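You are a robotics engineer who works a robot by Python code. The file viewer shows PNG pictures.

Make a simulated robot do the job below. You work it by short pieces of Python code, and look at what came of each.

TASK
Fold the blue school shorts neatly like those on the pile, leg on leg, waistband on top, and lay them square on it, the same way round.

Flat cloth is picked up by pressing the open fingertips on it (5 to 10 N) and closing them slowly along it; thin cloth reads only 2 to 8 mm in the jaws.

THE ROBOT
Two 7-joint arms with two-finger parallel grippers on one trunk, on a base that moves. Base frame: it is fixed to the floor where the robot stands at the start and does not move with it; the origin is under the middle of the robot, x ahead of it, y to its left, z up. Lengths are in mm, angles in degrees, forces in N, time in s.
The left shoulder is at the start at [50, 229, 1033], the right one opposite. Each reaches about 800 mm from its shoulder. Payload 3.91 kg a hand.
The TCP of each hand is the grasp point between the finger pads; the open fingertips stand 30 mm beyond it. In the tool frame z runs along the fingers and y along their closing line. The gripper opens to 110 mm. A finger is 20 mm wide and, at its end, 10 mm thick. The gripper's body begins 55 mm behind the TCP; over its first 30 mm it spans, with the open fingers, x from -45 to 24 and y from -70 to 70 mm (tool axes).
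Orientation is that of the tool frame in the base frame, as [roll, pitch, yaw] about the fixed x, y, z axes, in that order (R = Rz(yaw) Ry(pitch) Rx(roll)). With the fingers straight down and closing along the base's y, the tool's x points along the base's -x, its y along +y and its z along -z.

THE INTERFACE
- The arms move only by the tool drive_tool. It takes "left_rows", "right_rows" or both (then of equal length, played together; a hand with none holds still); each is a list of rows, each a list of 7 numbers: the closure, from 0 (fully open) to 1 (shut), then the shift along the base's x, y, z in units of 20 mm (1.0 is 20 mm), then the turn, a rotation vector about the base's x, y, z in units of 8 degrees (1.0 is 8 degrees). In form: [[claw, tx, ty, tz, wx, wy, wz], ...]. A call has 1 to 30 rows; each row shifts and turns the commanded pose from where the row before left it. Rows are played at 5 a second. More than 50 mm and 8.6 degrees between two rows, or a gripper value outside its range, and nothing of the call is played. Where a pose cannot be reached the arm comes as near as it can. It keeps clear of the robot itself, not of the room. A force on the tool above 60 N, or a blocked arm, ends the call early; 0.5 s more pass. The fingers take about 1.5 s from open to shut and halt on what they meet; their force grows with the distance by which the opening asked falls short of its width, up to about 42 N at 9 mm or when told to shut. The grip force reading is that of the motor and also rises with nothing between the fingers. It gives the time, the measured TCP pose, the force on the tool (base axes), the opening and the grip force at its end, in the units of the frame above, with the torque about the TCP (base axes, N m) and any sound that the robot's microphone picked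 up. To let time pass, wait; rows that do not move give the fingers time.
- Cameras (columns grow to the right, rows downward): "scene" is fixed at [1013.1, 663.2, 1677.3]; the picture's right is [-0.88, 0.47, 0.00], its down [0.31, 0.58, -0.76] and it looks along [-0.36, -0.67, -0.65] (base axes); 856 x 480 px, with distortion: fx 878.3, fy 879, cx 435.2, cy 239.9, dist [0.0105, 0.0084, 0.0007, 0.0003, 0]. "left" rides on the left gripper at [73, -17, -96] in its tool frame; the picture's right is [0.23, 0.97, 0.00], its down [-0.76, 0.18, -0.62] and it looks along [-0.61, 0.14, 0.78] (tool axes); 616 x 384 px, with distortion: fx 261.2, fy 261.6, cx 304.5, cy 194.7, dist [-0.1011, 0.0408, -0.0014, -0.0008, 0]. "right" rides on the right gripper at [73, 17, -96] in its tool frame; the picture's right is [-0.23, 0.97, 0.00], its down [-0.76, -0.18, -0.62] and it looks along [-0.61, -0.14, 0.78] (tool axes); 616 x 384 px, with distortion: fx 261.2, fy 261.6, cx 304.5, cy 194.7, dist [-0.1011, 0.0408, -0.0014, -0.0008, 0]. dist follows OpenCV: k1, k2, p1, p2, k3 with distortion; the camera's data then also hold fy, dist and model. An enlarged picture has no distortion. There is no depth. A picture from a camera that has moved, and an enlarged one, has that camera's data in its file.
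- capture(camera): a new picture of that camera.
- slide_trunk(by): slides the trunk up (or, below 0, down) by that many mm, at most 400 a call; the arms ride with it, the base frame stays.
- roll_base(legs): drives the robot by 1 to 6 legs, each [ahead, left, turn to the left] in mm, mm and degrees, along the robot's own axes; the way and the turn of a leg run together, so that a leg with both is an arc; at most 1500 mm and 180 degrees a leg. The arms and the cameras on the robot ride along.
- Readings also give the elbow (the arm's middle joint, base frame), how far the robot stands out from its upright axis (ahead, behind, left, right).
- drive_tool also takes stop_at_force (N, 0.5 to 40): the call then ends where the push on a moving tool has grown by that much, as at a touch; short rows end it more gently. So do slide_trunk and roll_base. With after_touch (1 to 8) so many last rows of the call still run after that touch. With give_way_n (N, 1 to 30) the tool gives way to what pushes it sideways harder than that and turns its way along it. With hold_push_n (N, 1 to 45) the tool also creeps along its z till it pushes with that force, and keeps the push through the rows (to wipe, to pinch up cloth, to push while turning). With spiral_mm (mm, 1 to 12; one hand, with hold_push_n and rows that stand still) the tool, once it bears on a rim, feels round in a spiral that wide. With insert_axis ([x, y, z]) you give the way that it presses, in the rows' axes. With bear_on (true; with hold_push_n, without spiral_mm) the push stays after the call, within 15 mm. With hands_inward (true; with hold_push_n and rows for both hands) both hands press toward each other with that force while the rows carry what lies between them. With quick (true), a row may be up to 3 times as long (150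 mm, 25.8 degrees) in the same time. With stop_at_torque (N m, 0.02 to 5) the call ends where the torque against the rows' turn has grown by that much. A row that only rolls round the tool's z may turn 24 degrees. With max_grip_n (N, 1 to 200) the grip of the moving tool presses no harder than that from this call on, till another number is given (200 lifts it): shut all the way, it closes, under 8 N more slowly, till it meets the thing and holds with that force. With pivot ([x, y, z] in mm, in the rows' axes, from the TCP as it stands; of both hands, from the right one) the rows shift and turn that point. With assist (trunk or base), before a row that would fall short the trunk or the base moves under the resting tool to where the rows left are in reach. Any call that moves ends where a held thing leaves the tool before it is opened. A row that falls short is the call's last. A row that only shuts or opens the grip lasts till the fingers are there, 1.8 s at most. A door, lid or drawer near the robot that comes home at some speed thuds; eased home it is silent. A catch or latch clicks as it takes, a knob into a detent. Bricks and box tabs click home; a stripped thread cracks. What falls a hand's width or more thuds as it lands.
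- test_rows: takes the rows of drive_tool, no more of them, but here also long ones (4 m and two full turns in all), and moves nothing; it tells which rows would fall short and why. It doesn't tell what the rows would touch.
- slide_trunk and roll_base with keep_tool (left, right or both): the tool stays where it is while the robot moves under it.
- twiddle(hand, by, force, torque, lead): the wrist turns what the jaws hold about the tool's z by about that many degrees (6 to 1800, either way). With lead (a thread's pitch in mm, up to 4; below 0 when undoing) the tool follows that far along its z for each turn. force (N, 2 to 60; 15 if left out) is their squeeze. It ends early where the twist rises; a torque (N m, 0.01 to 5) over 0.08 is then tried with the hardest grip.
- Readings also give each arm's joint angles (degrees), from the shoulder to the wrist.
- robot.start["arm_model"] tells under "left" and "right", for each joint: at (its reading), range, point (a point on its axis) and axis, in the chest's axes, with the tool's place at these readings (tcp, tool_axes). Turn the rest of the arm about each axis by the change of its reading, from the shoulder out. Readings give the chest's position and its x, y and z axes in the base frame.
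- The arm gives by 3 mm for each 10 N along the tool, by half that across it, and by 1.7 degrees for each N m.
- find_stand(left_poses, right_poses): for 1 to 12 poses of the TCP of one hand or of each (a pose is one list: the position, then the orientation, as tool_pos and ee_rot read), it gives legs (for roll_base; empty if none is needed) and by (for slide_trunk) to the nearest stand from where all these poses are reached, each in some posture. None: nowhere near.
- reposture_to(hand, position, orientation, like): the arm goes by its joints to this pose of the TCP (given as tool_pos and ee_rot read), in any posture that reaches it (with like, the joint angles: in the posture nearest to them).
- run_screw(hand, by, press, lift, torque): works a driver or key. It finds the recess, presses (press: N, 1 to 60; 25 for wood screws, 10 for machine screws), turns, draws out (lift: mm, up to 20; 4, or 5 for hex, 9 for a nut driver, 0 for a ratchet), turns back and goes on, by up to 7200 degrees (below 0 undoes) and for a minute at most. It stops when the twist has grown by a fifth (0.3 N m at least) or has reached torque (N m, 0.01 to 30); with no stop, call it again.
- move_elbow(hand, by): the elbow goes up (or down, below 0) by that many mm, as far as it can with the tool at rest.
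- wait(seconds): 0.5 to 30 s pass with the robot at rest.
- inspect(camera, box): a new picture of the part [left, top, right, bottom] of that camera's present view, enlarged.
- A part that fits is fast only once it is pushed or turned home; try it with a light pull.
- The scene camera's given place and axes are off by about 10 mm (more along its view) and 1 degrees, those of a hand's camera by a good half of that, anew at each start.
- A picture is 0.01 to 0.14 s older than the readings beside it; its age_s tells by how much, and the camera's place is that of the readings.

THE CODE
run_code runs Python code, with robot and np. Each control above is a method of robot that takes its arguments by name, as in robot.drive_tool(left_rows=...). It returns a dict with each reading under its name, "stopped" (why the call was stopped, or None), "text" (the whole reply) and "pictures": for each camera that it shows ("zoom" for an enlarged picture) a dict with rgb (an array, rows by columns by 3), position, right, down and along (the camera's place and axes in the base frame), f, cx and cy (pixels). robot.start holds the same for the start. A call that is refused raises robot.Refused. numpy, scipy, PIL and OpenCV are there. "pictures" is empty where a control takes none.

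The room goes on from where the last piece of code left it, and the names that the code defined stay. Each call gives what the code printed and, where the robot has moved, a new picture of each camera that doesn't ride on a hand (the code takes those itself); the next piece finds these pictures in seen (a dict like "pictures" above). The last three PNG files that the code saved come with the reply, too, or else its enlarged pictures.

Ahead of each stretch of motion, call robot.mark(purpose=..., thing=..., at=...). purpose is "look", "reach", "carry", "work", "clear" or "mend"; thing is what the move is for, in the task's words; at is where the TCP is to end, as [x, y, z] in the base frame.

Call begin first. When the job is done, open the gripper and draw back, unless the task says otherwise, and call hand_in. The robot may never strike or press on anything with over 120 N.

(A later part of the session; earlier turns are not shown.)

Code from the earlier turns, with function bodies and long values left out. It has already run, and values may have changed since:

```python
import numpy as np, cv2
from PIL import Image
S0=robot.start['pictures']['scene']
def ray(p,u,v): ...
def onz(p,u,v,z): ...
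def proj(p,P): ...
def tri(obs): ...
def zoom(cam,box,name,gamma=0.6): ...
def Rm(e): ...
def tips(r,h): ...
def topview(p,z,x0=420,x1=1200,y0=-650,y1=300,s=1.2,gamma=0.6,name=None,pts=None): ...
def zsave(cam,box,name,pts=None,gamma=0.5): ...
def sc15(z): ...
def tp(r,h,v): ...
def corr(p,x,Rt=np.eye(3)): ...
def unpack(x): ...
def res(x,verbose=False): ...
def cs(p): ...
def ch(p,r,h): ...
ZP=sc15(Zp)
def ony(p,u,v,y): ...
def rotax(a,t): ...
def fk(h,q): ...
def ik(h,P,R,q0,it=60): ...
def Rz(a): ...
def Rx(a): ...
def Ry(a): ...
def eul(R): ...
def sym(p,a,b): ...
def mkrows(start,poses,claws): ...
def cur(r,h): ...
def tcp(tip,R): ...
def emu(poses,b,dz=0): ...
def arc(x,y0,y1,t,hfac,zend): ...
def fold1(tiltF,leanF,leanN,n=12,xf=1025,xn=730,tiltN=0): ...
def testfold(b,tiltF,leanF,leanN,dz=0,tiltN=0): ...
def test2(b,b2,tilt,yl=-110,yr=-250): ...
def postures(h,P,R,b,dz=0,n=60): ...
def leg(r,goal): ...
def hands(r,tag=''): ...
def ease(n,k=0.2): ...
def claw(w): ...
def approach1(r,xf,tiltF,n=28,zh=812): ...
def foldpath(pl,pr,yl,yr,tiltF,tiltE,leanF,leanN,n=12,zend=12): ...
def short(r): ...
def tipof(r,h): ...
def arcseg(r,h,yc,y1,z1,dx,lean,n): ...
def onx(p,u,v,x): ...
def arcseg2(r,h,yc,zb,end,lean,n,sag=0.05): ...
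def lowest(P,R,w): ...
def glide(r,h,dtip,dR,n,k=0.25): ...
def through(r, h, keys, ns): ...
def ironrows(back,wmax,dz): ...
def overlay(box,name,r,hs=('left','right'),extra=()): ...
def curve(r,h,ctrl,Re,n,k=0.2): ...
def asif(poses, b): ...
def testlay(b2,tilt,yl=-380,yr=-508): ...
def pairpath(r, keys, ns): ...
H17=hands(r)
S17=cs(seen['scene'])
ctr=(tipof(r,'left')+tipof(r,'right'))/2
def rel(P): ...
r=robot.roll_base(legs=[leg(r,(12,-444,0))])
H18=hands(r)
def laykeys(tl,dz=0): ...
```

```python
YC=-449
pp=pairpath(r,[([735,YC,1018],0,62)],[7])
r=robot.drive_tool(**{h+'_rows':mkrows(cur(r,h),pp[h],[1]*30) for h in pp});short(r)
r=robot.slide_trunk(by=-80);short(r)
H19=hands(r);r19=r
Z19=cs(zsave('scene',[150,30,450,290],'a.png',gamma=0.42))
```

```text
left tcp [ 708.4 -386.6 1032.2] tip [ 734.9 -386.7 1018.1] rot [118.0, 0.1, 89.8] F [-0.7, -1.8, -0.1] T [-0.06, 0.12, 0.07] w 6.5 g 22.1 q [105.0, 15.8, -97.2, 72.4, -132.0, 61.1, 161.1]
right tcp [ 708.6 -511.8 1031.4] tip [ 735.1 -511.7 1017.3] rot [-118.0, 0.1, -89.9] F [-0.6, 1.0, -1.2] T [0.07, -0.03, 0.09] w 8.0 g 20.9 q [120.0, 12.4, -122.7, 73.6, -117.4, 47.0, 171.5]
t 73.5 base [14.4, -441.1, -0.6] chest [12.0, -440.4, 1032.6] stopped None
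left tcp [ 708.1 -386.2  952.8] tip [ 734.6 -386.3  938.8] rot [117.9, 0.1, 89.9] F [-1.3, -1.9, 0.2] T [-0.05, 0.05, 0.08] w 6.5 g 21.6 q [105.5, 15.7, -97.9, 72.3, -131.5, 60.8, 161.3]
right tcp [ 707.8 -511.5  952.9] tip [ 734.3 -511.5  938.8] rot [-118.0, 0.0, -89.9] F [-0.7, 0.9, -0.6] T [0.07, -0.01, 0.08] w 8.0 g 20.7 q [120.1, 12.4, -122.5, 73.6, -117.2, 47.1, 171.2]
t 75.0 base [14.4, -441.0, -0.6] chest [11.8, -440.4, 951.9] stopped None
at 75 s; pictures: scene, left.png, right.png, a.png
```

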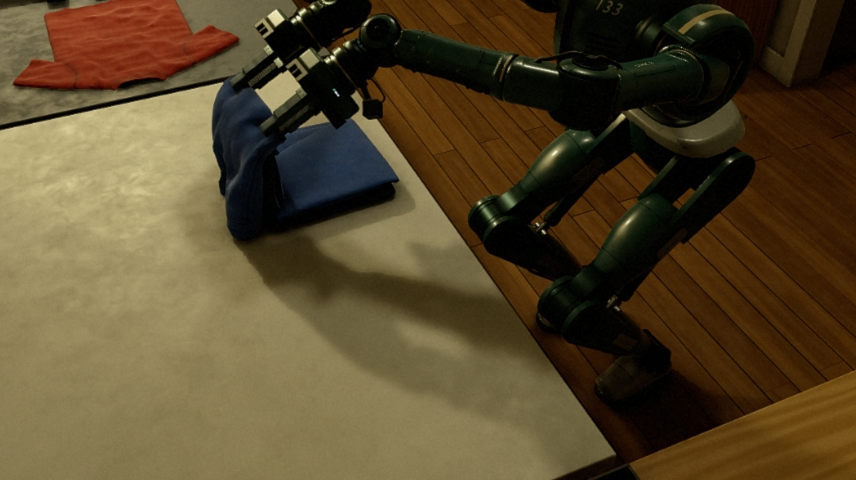

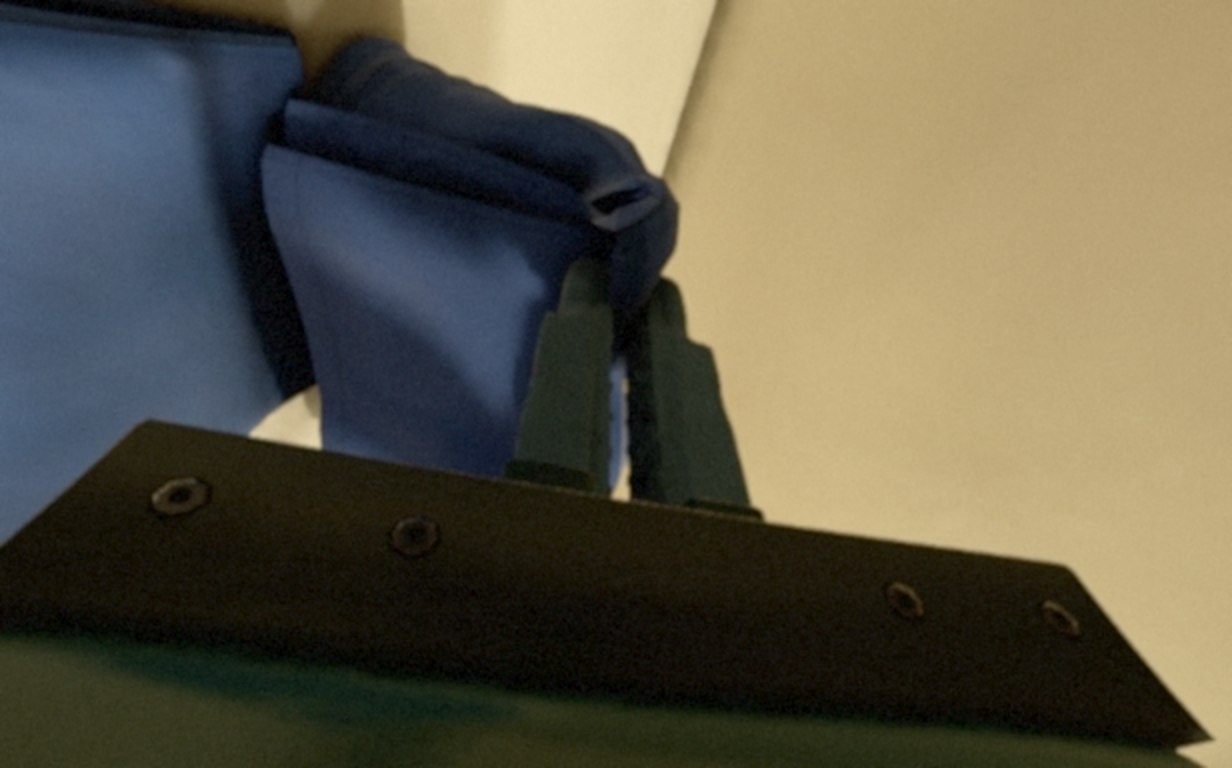

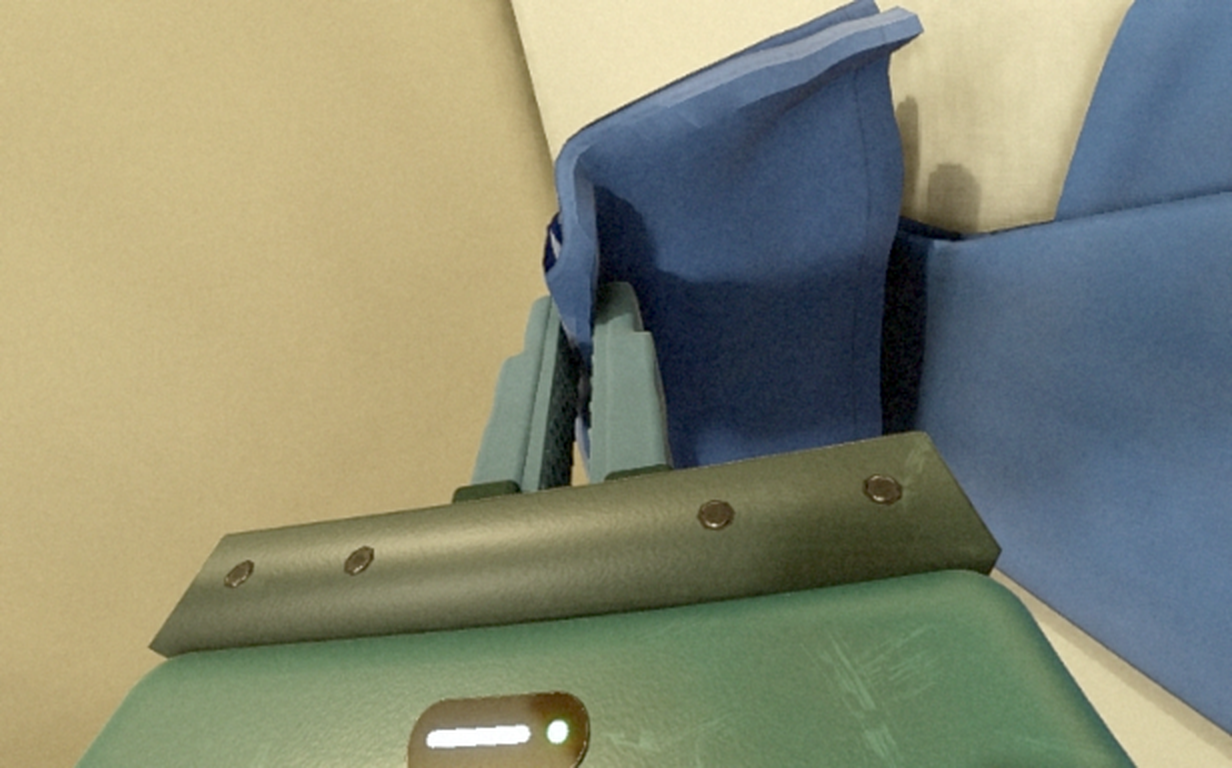

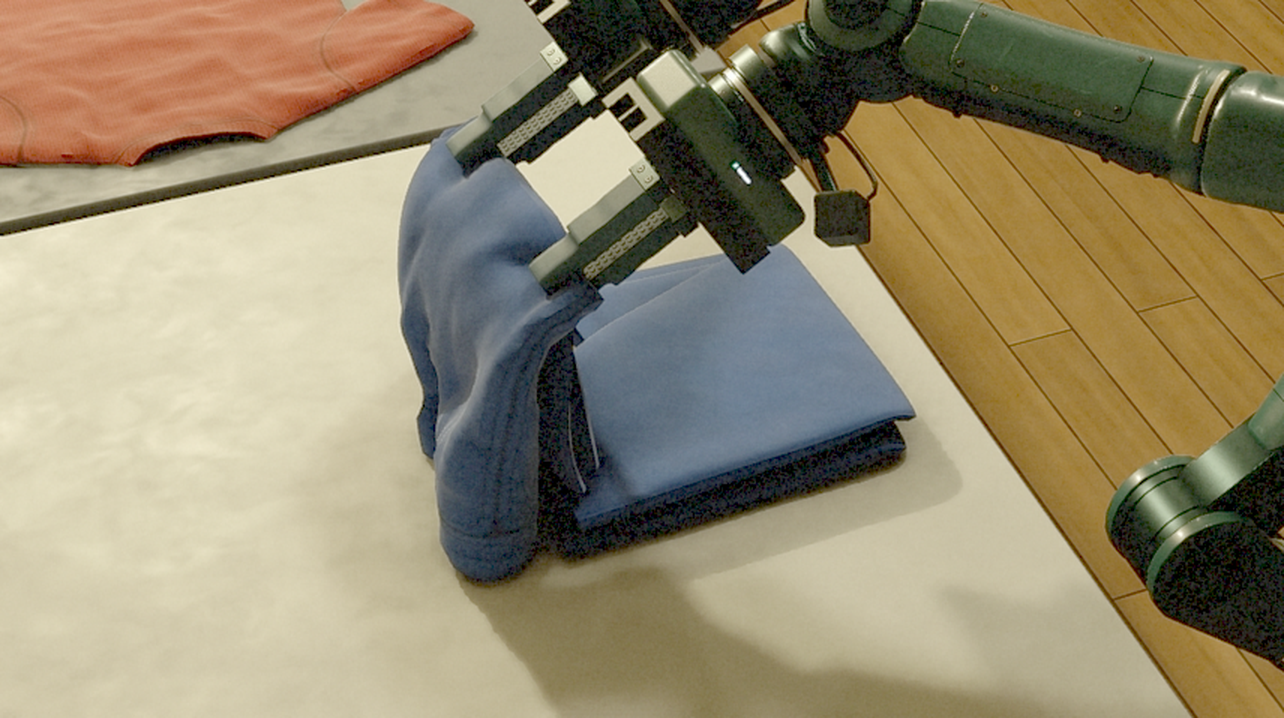

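```python
print(tri([(Z19,598,467),(H19['left'],266/2,145/2)]),tri([(Z19,585,492),(H19['left'],289/2,100/2)]),tri([(Z19,490,583),(H19['left'],365/2,38/2)]))
pp=pairpath(r,[([717,YC,917],0,62),([686,YC,900],0,62.5),([655,YC,878],0,63)],[3,4,4])
rows={h+'_rows':mkrows(cur(r,h),pp[h],[1]*30) for h in pp}
t=robot.test_rows(**rows)['text'];print(t)
if 'every row' in t:
    r=robot.drive_tool(**rows);short(r)
    H20=hands(r);r20=r
    Z20=cs(zsave('scene',[170,70,450,290],'a.png',gamma=0.42))
```

```text
(array([ 719.3, -378.8,  816.8]), [3.6, 3.6]) (array([ 731.9, -367.9,  811.8]), [3.9, 3.9]) (array([ 793.7, -357.7,  777.1]), [2.4, 2.4])
every row is in reach
left tcp [ 627.4 -386.3  891.1] tip [ 654.  -386.4  877.3] rot [117.4, 0.1, 89.8] F [-0.7, -1.9, 0.2] T [-0.08, 0.09, 0.04] w 6.5 g 21.9 q [94.9, 24.2, -91.4, 97.3, -147.0, 75.0, 172.0]
right tcp [ 628.2 -512.3  890.7] tip [ 654.9 -512.4  877. ] rot [-117.1, 0.1, -90.2] F [-0.5, 1.4, -0.9] T [0.05, -0.04, 0.07] w 8.0 g 20.9 q [95.7, 26.3, -92.6, 98.4, -146.9, 73.4, 172.3]
t 78.1 base [14.4, -441.0, -0.6] chest [11.9, -440.4, 952.1] stopped None
at 78 s; pictures: scene, left.png, right.png, a.png
```

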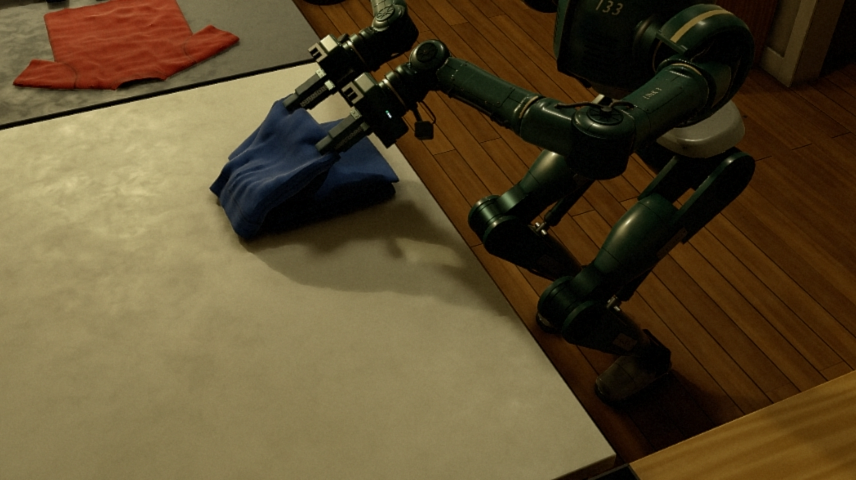

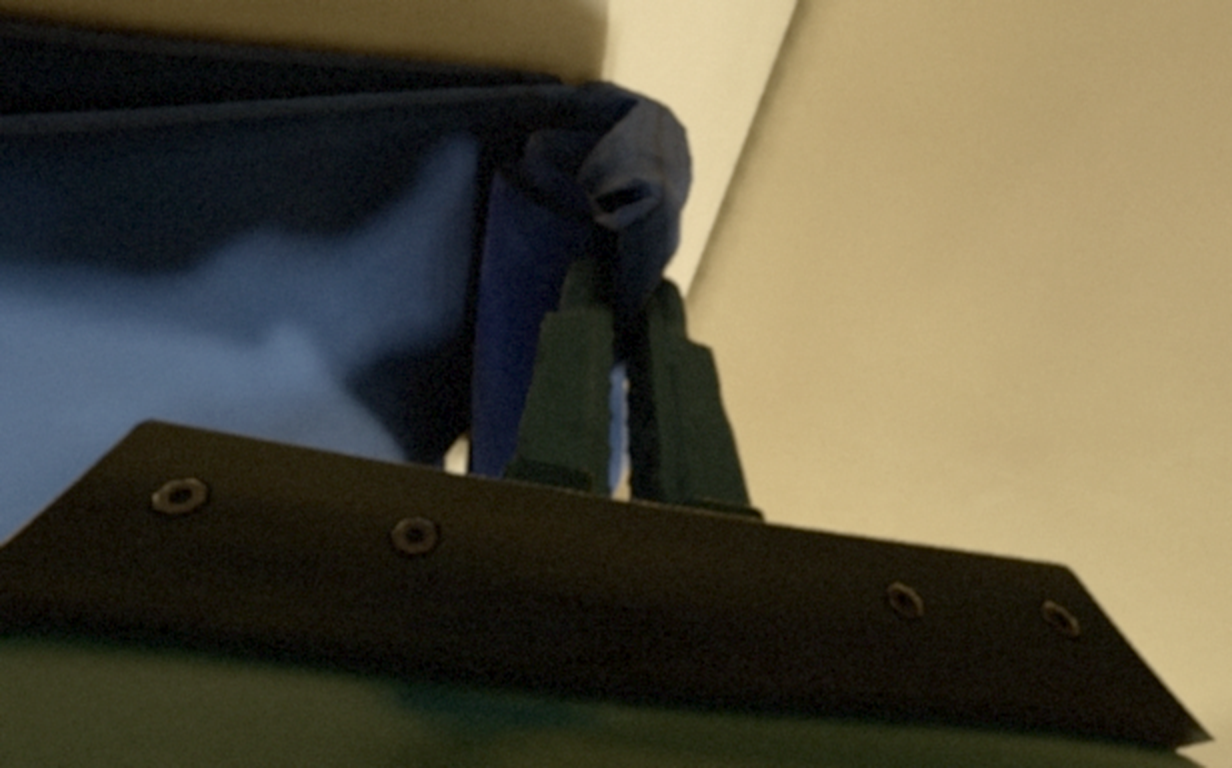

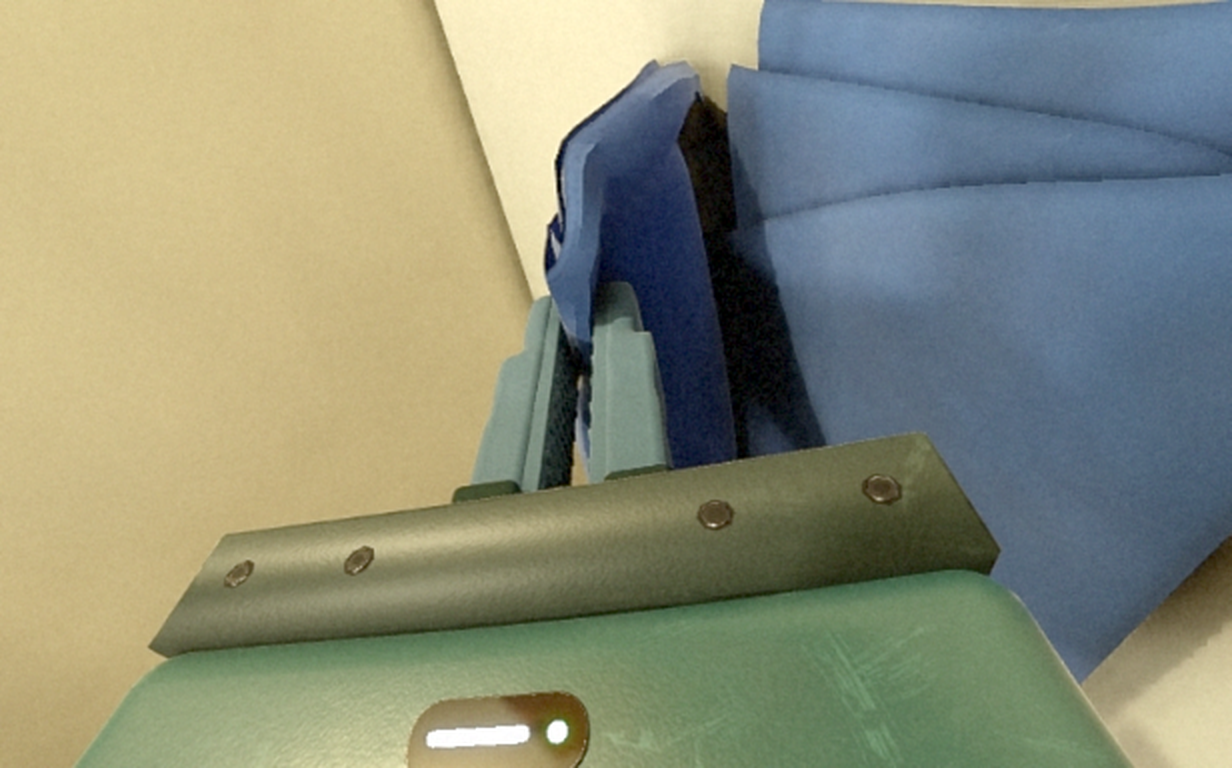

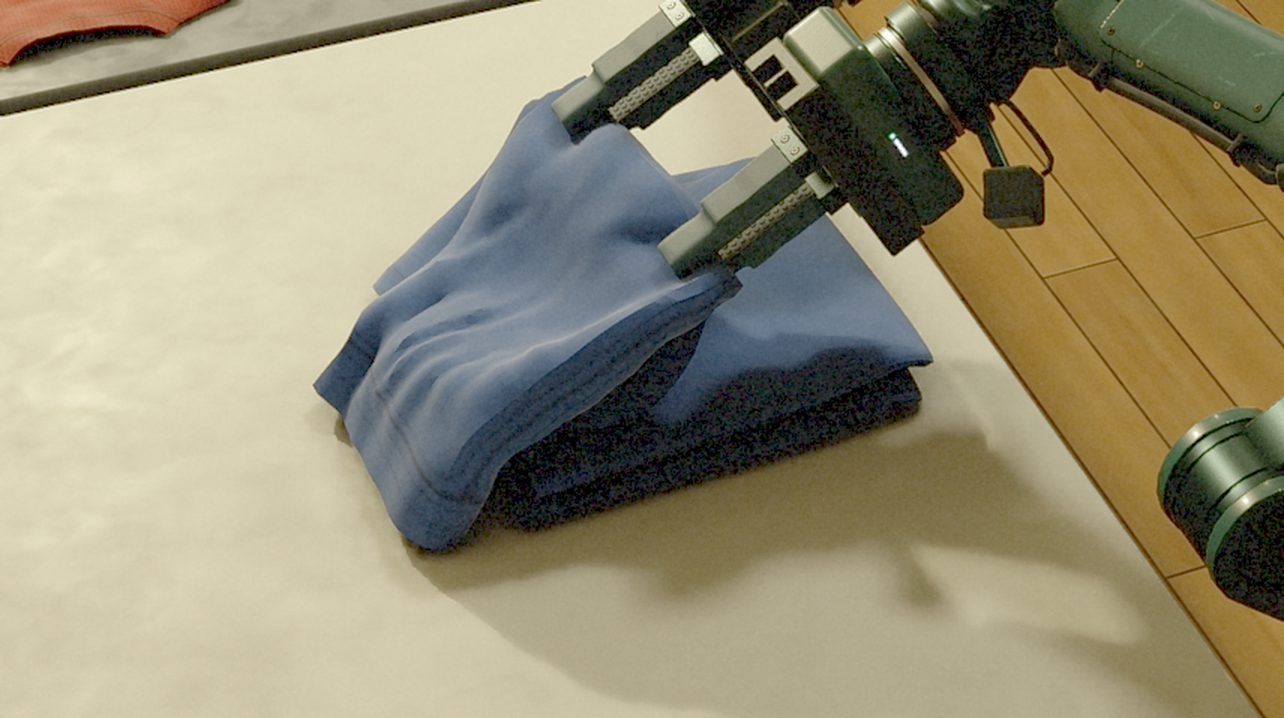

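```python
for tl in (63,61,59,57):
    pp=pairpath(r,[([612,YC,846],0,(63+tl)/2),([585,YC,829],0,tl),([574,YC,823],0,tl)],[5,4,3])
    rows={h+'_rows':mkrows(cur(r,h),pp[h],[1]*30) for h in pp}
    p2=pairpath(r,[([612,YC,846],0,(63+tl)/2),([585,YC,829],0,tl),([562,YC,820],0,tl),([525,YC,845],0,tl-4)],[5,4,3,3])
    t=robot.test_rows(**{h+'_rows':mkrows(cur(r,h),p2[h],[1]*30) for h in p2})['text'];print(tl,t[:200])
    if 'every row' in t: break
if 'every row' in t:
    TL=tl
    r=robot.drive_tool(**rows);short(r)
    H21=hands(r);r21=r
    Z21=cs(zsave('scene',[210,80,450,260],'a.png',gamma=0.42))
```

```text
63 every row is in reach
left tcp [ 548.2 -385.9  836.2] tip [ 575.  -385.8  822.7] rot [116.8, 0.1, 90.3] F [0.2, -1.3, 0.8] T [-0.07, 0.06, 0.06] w 6.5 g 22.1 q [76.8, 27.0, -81.7, 115.0, -162.8, 90.5, 172.5]
right tcp [ 547.4 -511.7  836.5] tip [ 574.1 -511.8  822.9] rot [-117.0, 0.1, -90.2] F [0.2, 0.6, -0.3] T [0.05, -0.06, 0.09] w 8.0 g 20.6 q [77.9, 29.7, -82.5, 116.3, -161.5, 88.5, 172.8]
t 81.3 base [14.4, -441.0, -0.6] chest [11.9, -440.4, 951.4] stopped None
at 82 s; pictures: scene, left.png, right.png, a.png
```

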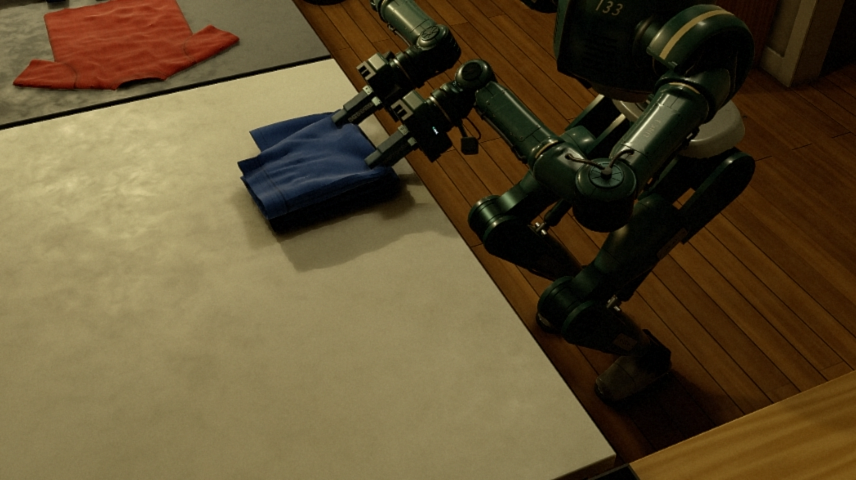

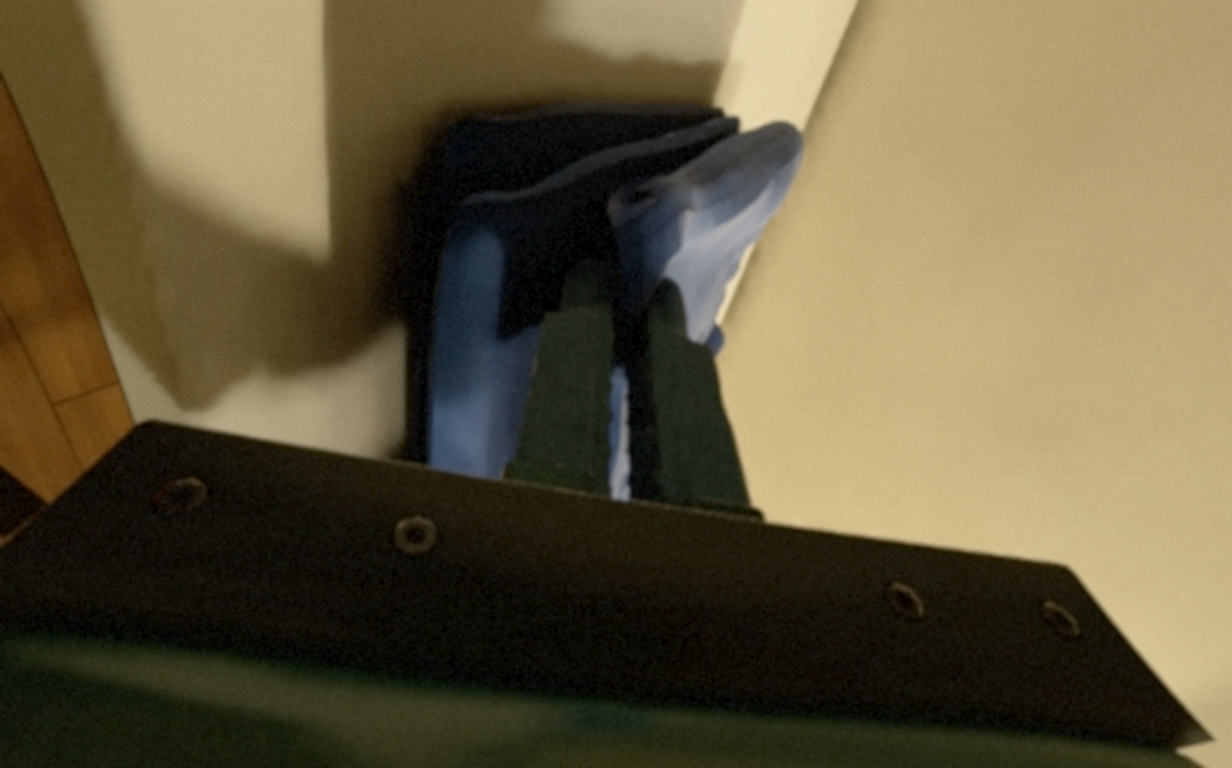

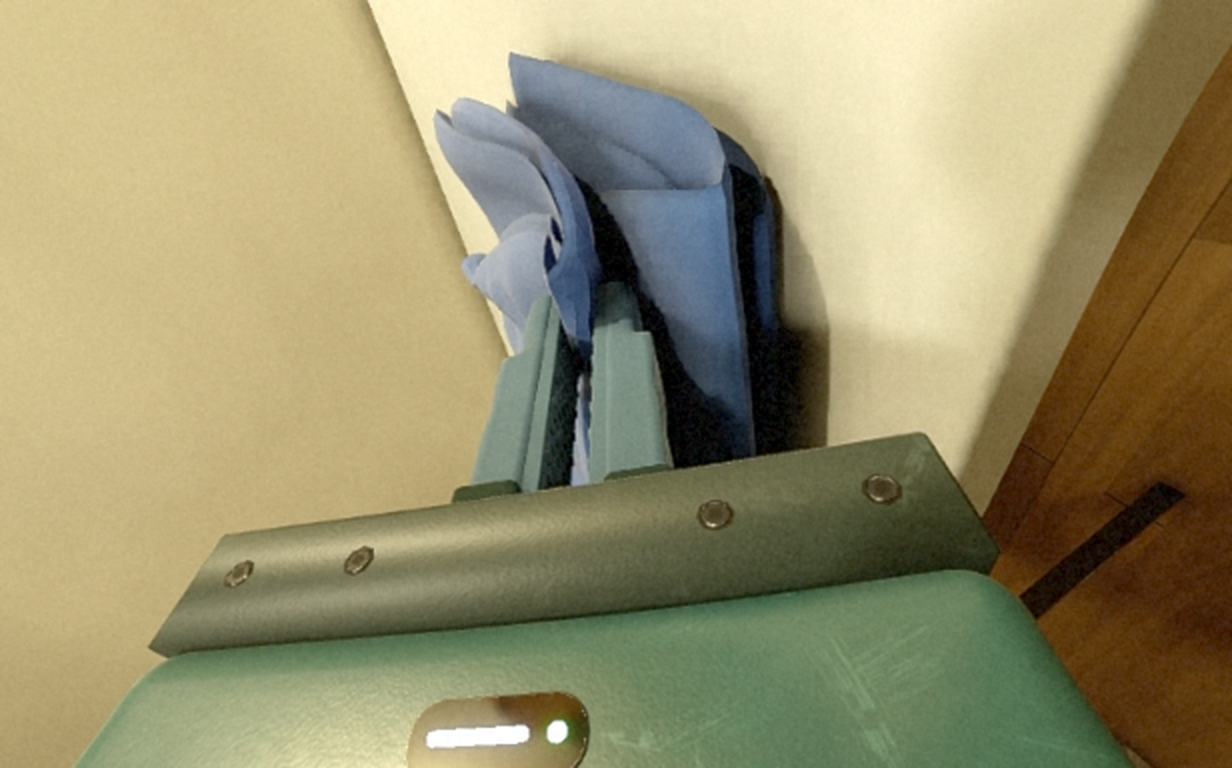

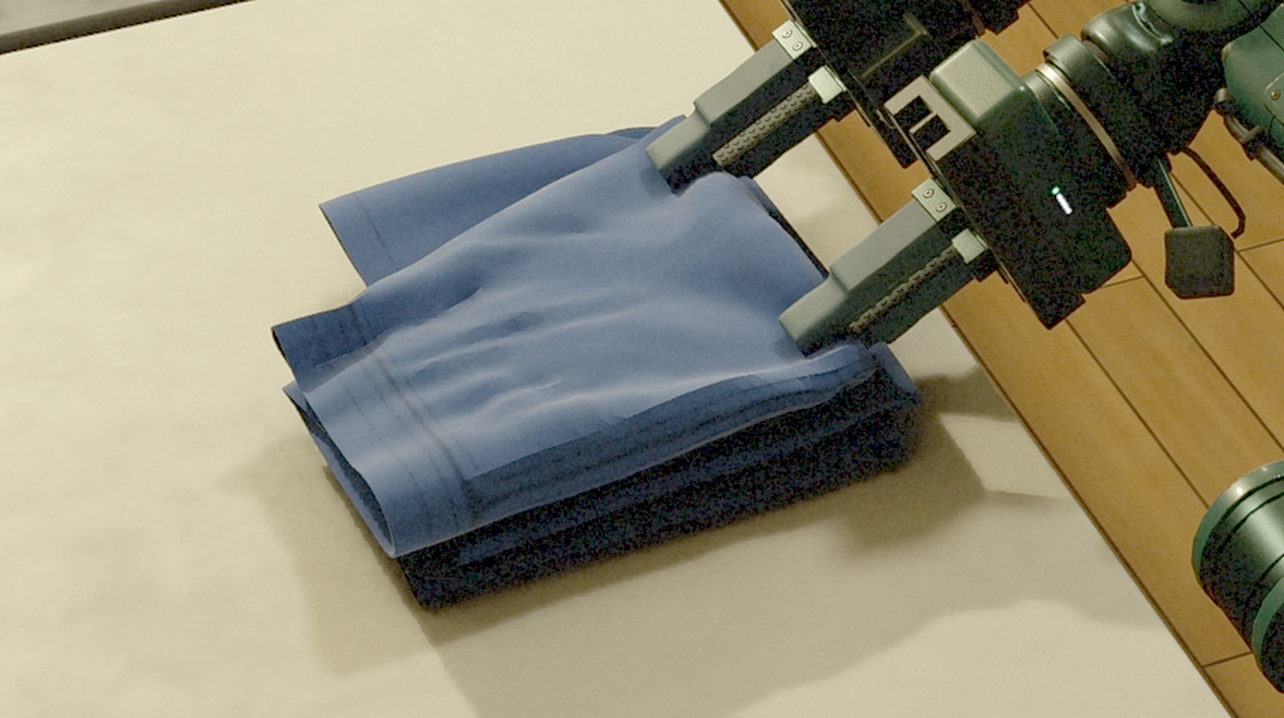

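```python
print('our waist fold',tri([(Z21,392,545),(H21['left'],785/2,122/2)]))
print('pile waist centre',tri([(cs(ZP),383,600),(H21['left'],737/2,120/2)]))
print('pile fold centre',tri([(cs(ZP),1052,390),(H21['left'],460/2,203/2)]))
print('our hem corner',tri([(Z21,319,207),(H21['right'],436/2,112/2)]))
print('our waist corner',tri([(Z21,273,327),(H21['right'],465/2,266/2)]))
print('pile hem2',tri([(cs(ZP),362,126),(H21['right'],511/2,53/2)]),tri([(cs(ZP),335,156),(H21['right'],507/2,102/2)]))
print('our crotch',tri([(Z21,882,347),(H21['left'],612/2,210/2)]))
print('pile fold side',tri([(cs(ZP),790,50),(H21['right'],724/2,180/2)]))
a=topview(cs(S0),806,x0=490,x1=810,y0=-630,y1=-290,s=1.9,gamma=0.5)
b=topview(Z21,822,x0=490,x1=810,y0=-630,y1=-290,s=1.9,gamma=0.5)
Image.fromarray(np.hstack([np.array(a),np.array(b)])).save('top.png')
```

```text
our waist fold (array([ 754.8, -349.9,  817.9]), [2.9, 2.9])
pile waist centre (array([ 737. , -355.7,  799.8]), [0.8, 0.8])
pile fold centre (array([ 532.5, -355.6,  800.9]), [2.3, 2.3])
our hem corner (array([ 708. , -562.1,  822.2]), [0.9, 0.9])
our waist corner (array([ 755.5, -474.9,  833. ]), [0.1, 0.1])
pile hem2 (array([ 661. , -577.5,  795.6]), [0.8, 0.8]) (array([ 675.4, -560.8,  799. ]), [0.5, 0.5])
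our crotch (array([ 546.1, -354.4,  828. ]), [2.7, 2.7])
pile fold side (array([ 529.4, -552.1,  799.7]), [3.5, 3.5])
at 82 s; pictures: top.png
```

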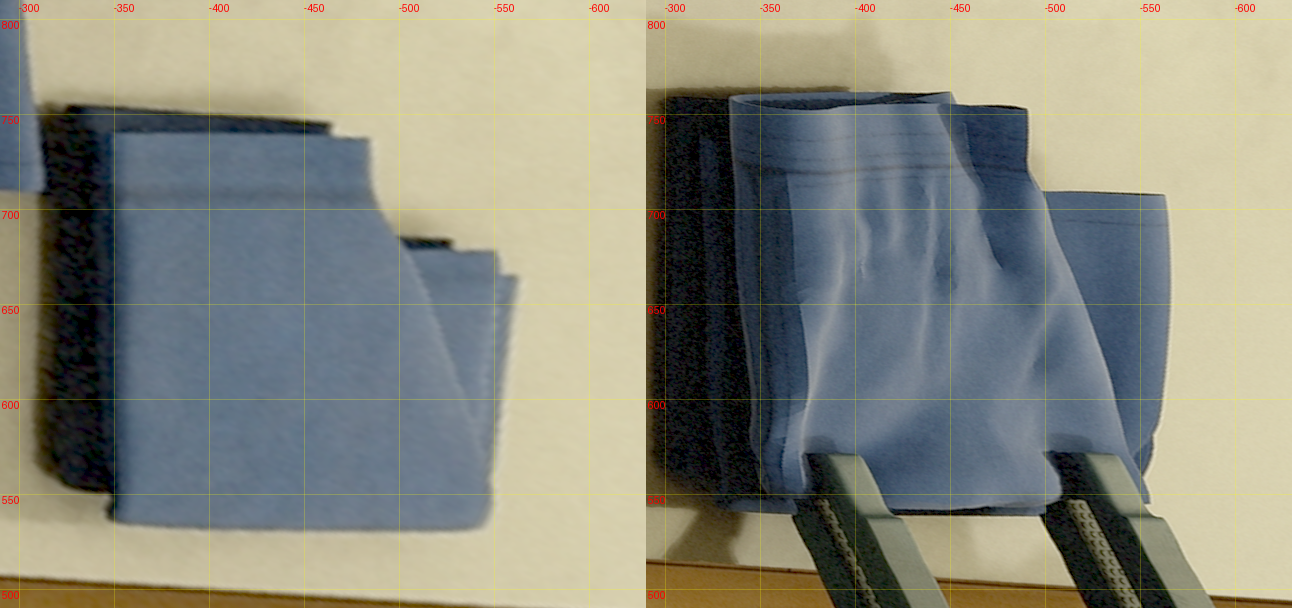

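```python
YC=-454
for tl in (63,62,61,60,58):
    pp=pairpath(r,[([560,YC,819],0,tl)],[5])
    p2=pairpath(r,[([560,YC,819],0,tl),([565,YC,831],0,tl),([520,YC,838],0,tl-5),([505,YC,870],0,tl-10)],[5,3,4,3])
    t=robot.test_rows(**{h+'_rows':mkrows(cur(r,h),p2[h],[1]*30) for h in p2})['text'];print(tl,t[:200])
    if 'every row' in t: break
if 'every row' in t:
    TL=tl
    r=robot.drive_tool(**{h+'_rows':mkrows(cur(r,h),pp[h],[1]*30) for h in pp});short(r)
    H22=hands(r);r22=r
    Z22=cs(zsave('scene',[210,80,450,260],'a.png',gamma=0.42))
```

```text
63 every row is in reach
left tcp [ 533.4 -390.8  833.5] tip [ 560.1 -390.9  819.8] rot [117.2, -0.1, 89.8] F [0.1, -0.7, 1.0] T [-0.08, 0.03, 0.04] w 6.5 g 21.7 q [75.2, 26.4, -81.1, 117.2, -163.8, 93.0, 172.4]
right tcp [ 533.7 -517.   832.6] tip [ 560.4 -516.8  819. ] rot [-117.0, 0.1, -89.6] F [0.2, 1.0, 0.1] T [0.05, -0.09, 0.08] w 8.0 g 20.9 q [75.9, 31.3, -81.8, 119.7, -162.9, 89.7, 172.6]
t 84.1 base [14.4, -441.0, -0.6] chest [11.9, -440.5, 952.9] stopped None
at 84 s; pictures: scene, left.png, right.png, a.png
```

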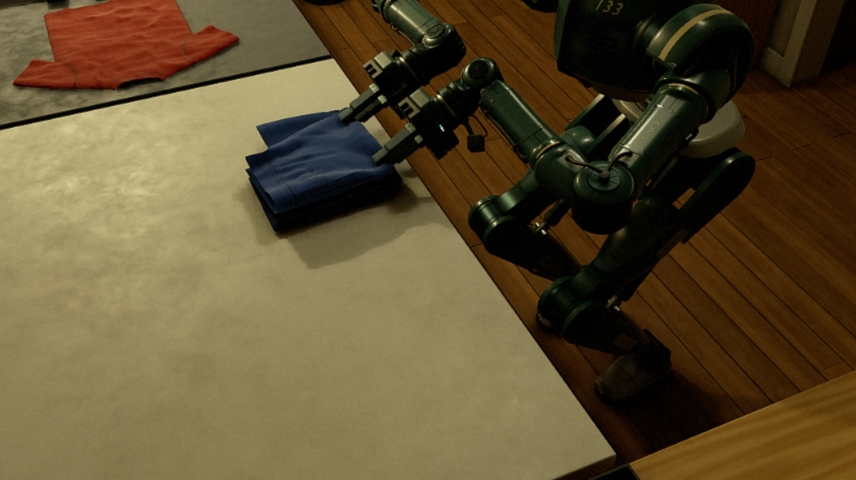

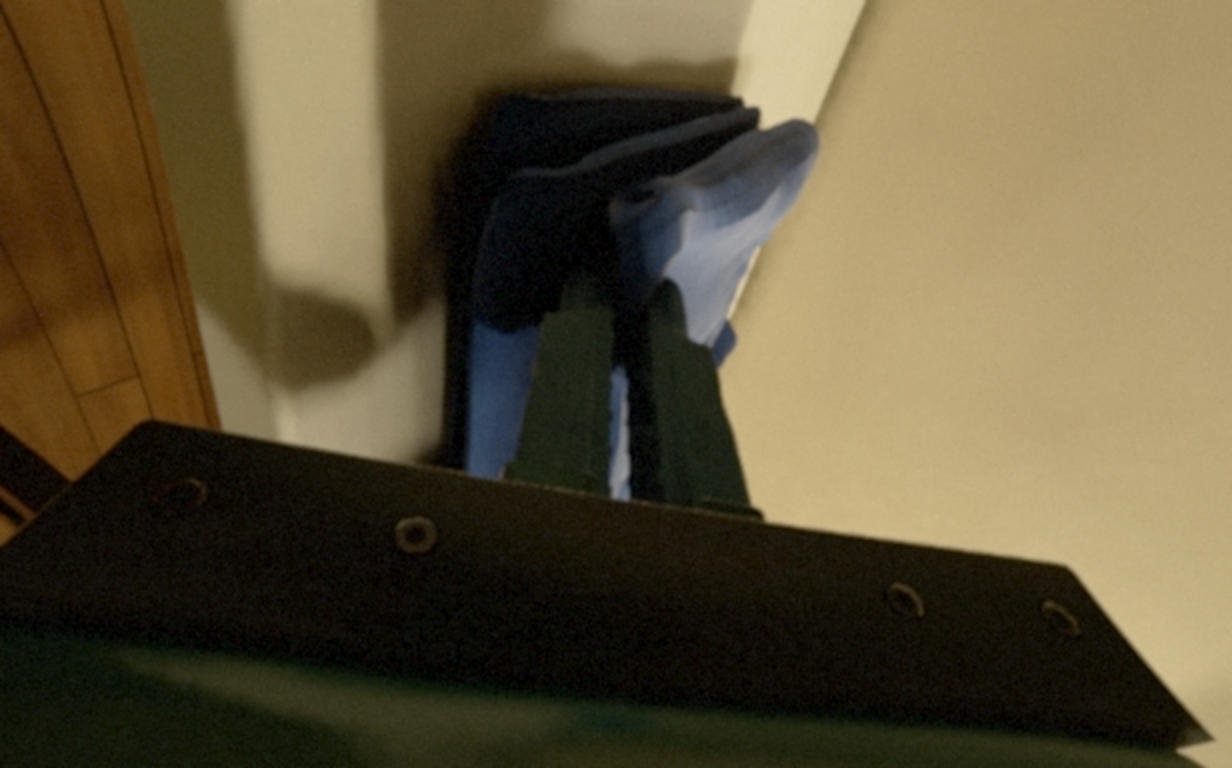

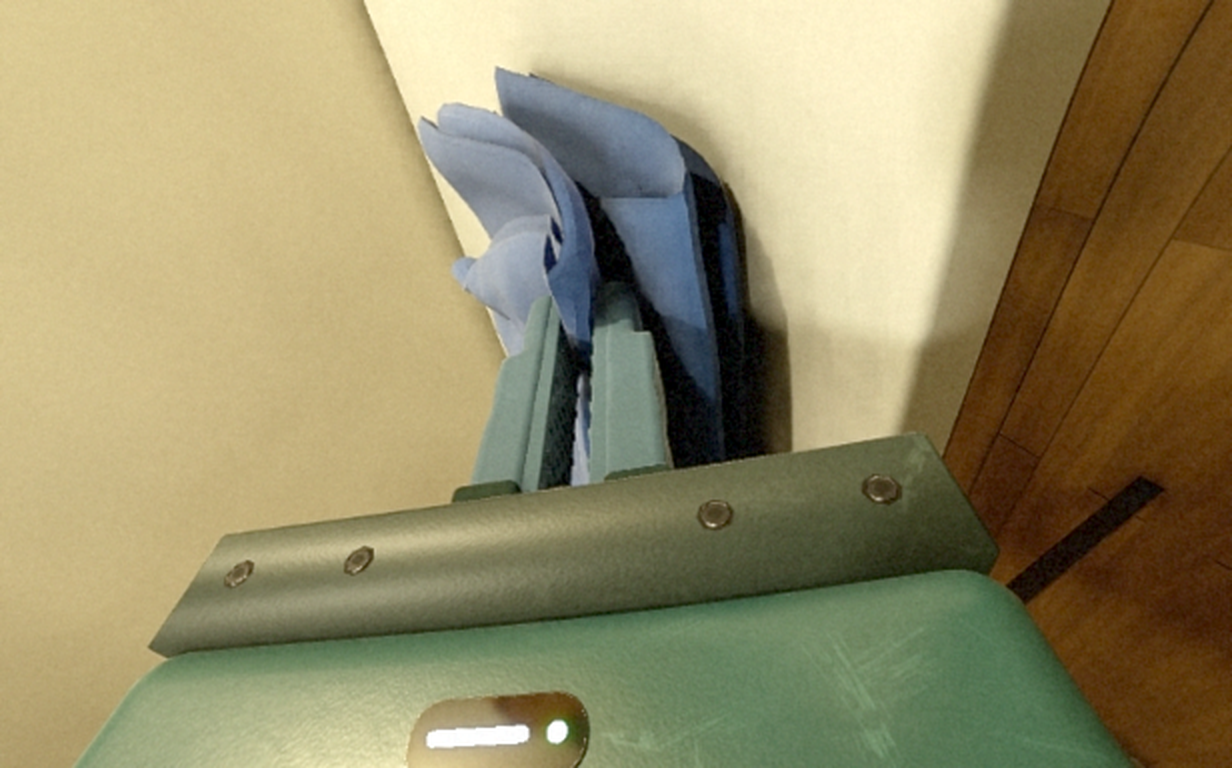

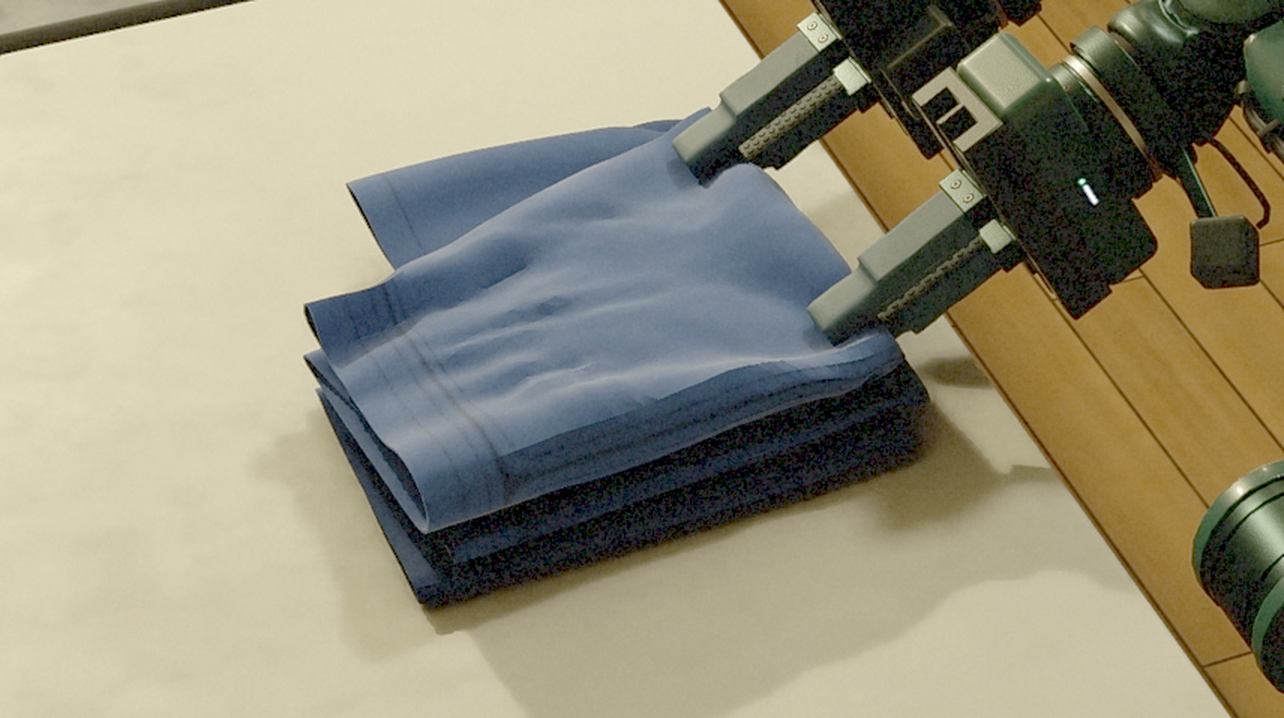

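```python
robot.mark(purpose='clear',thing='let go of the blue shorts on the pile',at=[480,-391,880])
pp=pairpath(r,[([564,YC,834],0,63),([524,YC,841],0,60),([505,YC,862],0,55)],[5,6,3])
ws=[13,18,23,28,33]+[33]*20
rows={h+'_rows':mkrows(cur(r,h),pp[h],[claw(w) for w in ws]) for h in pp}
t=robot.test_rows(**rows)['text'];print(t)
if 'every row' in t:
    r=robot.drive_tool(**rows);short(r)
    H23=hands(r);r23=r
    Z23=cs(zsave('scene',[210,80,450,260],'a.png',gamma=0.42))
```

```text
every row is in reach
left tcp [ 479.4 -390.8  878.2] tip [ 504.1 -390.8  861.1] rot [124.7, 0.0, 90.1] F [-0.4, -0.3, 0.4] T [-0.03, 0.02, 0.06] w 33.5 g 0.1 q [78.3, 24.0, -72.0, 124.9, -149.5, 107.0, 170.9]
right tcp [ 480.5 -517.5  878.9] tip [ 505.1 -517.5  861.7] rot [-124.9, -0.4, -89.8] F [-0.7, -0.4, -0.5] T [0.05, -0.09, 0.04] w 32.8 g 0.1 q [79.8, 29.6, -72.6, 127.3, -146.7, 103.6, 170.4]
t 88.1 base [14.4, -441.0, -0.6] chest [11.8, -440.6, 952.9] stopped None
at 88 s; pictures: scene, left.png, right.png, a.png
```

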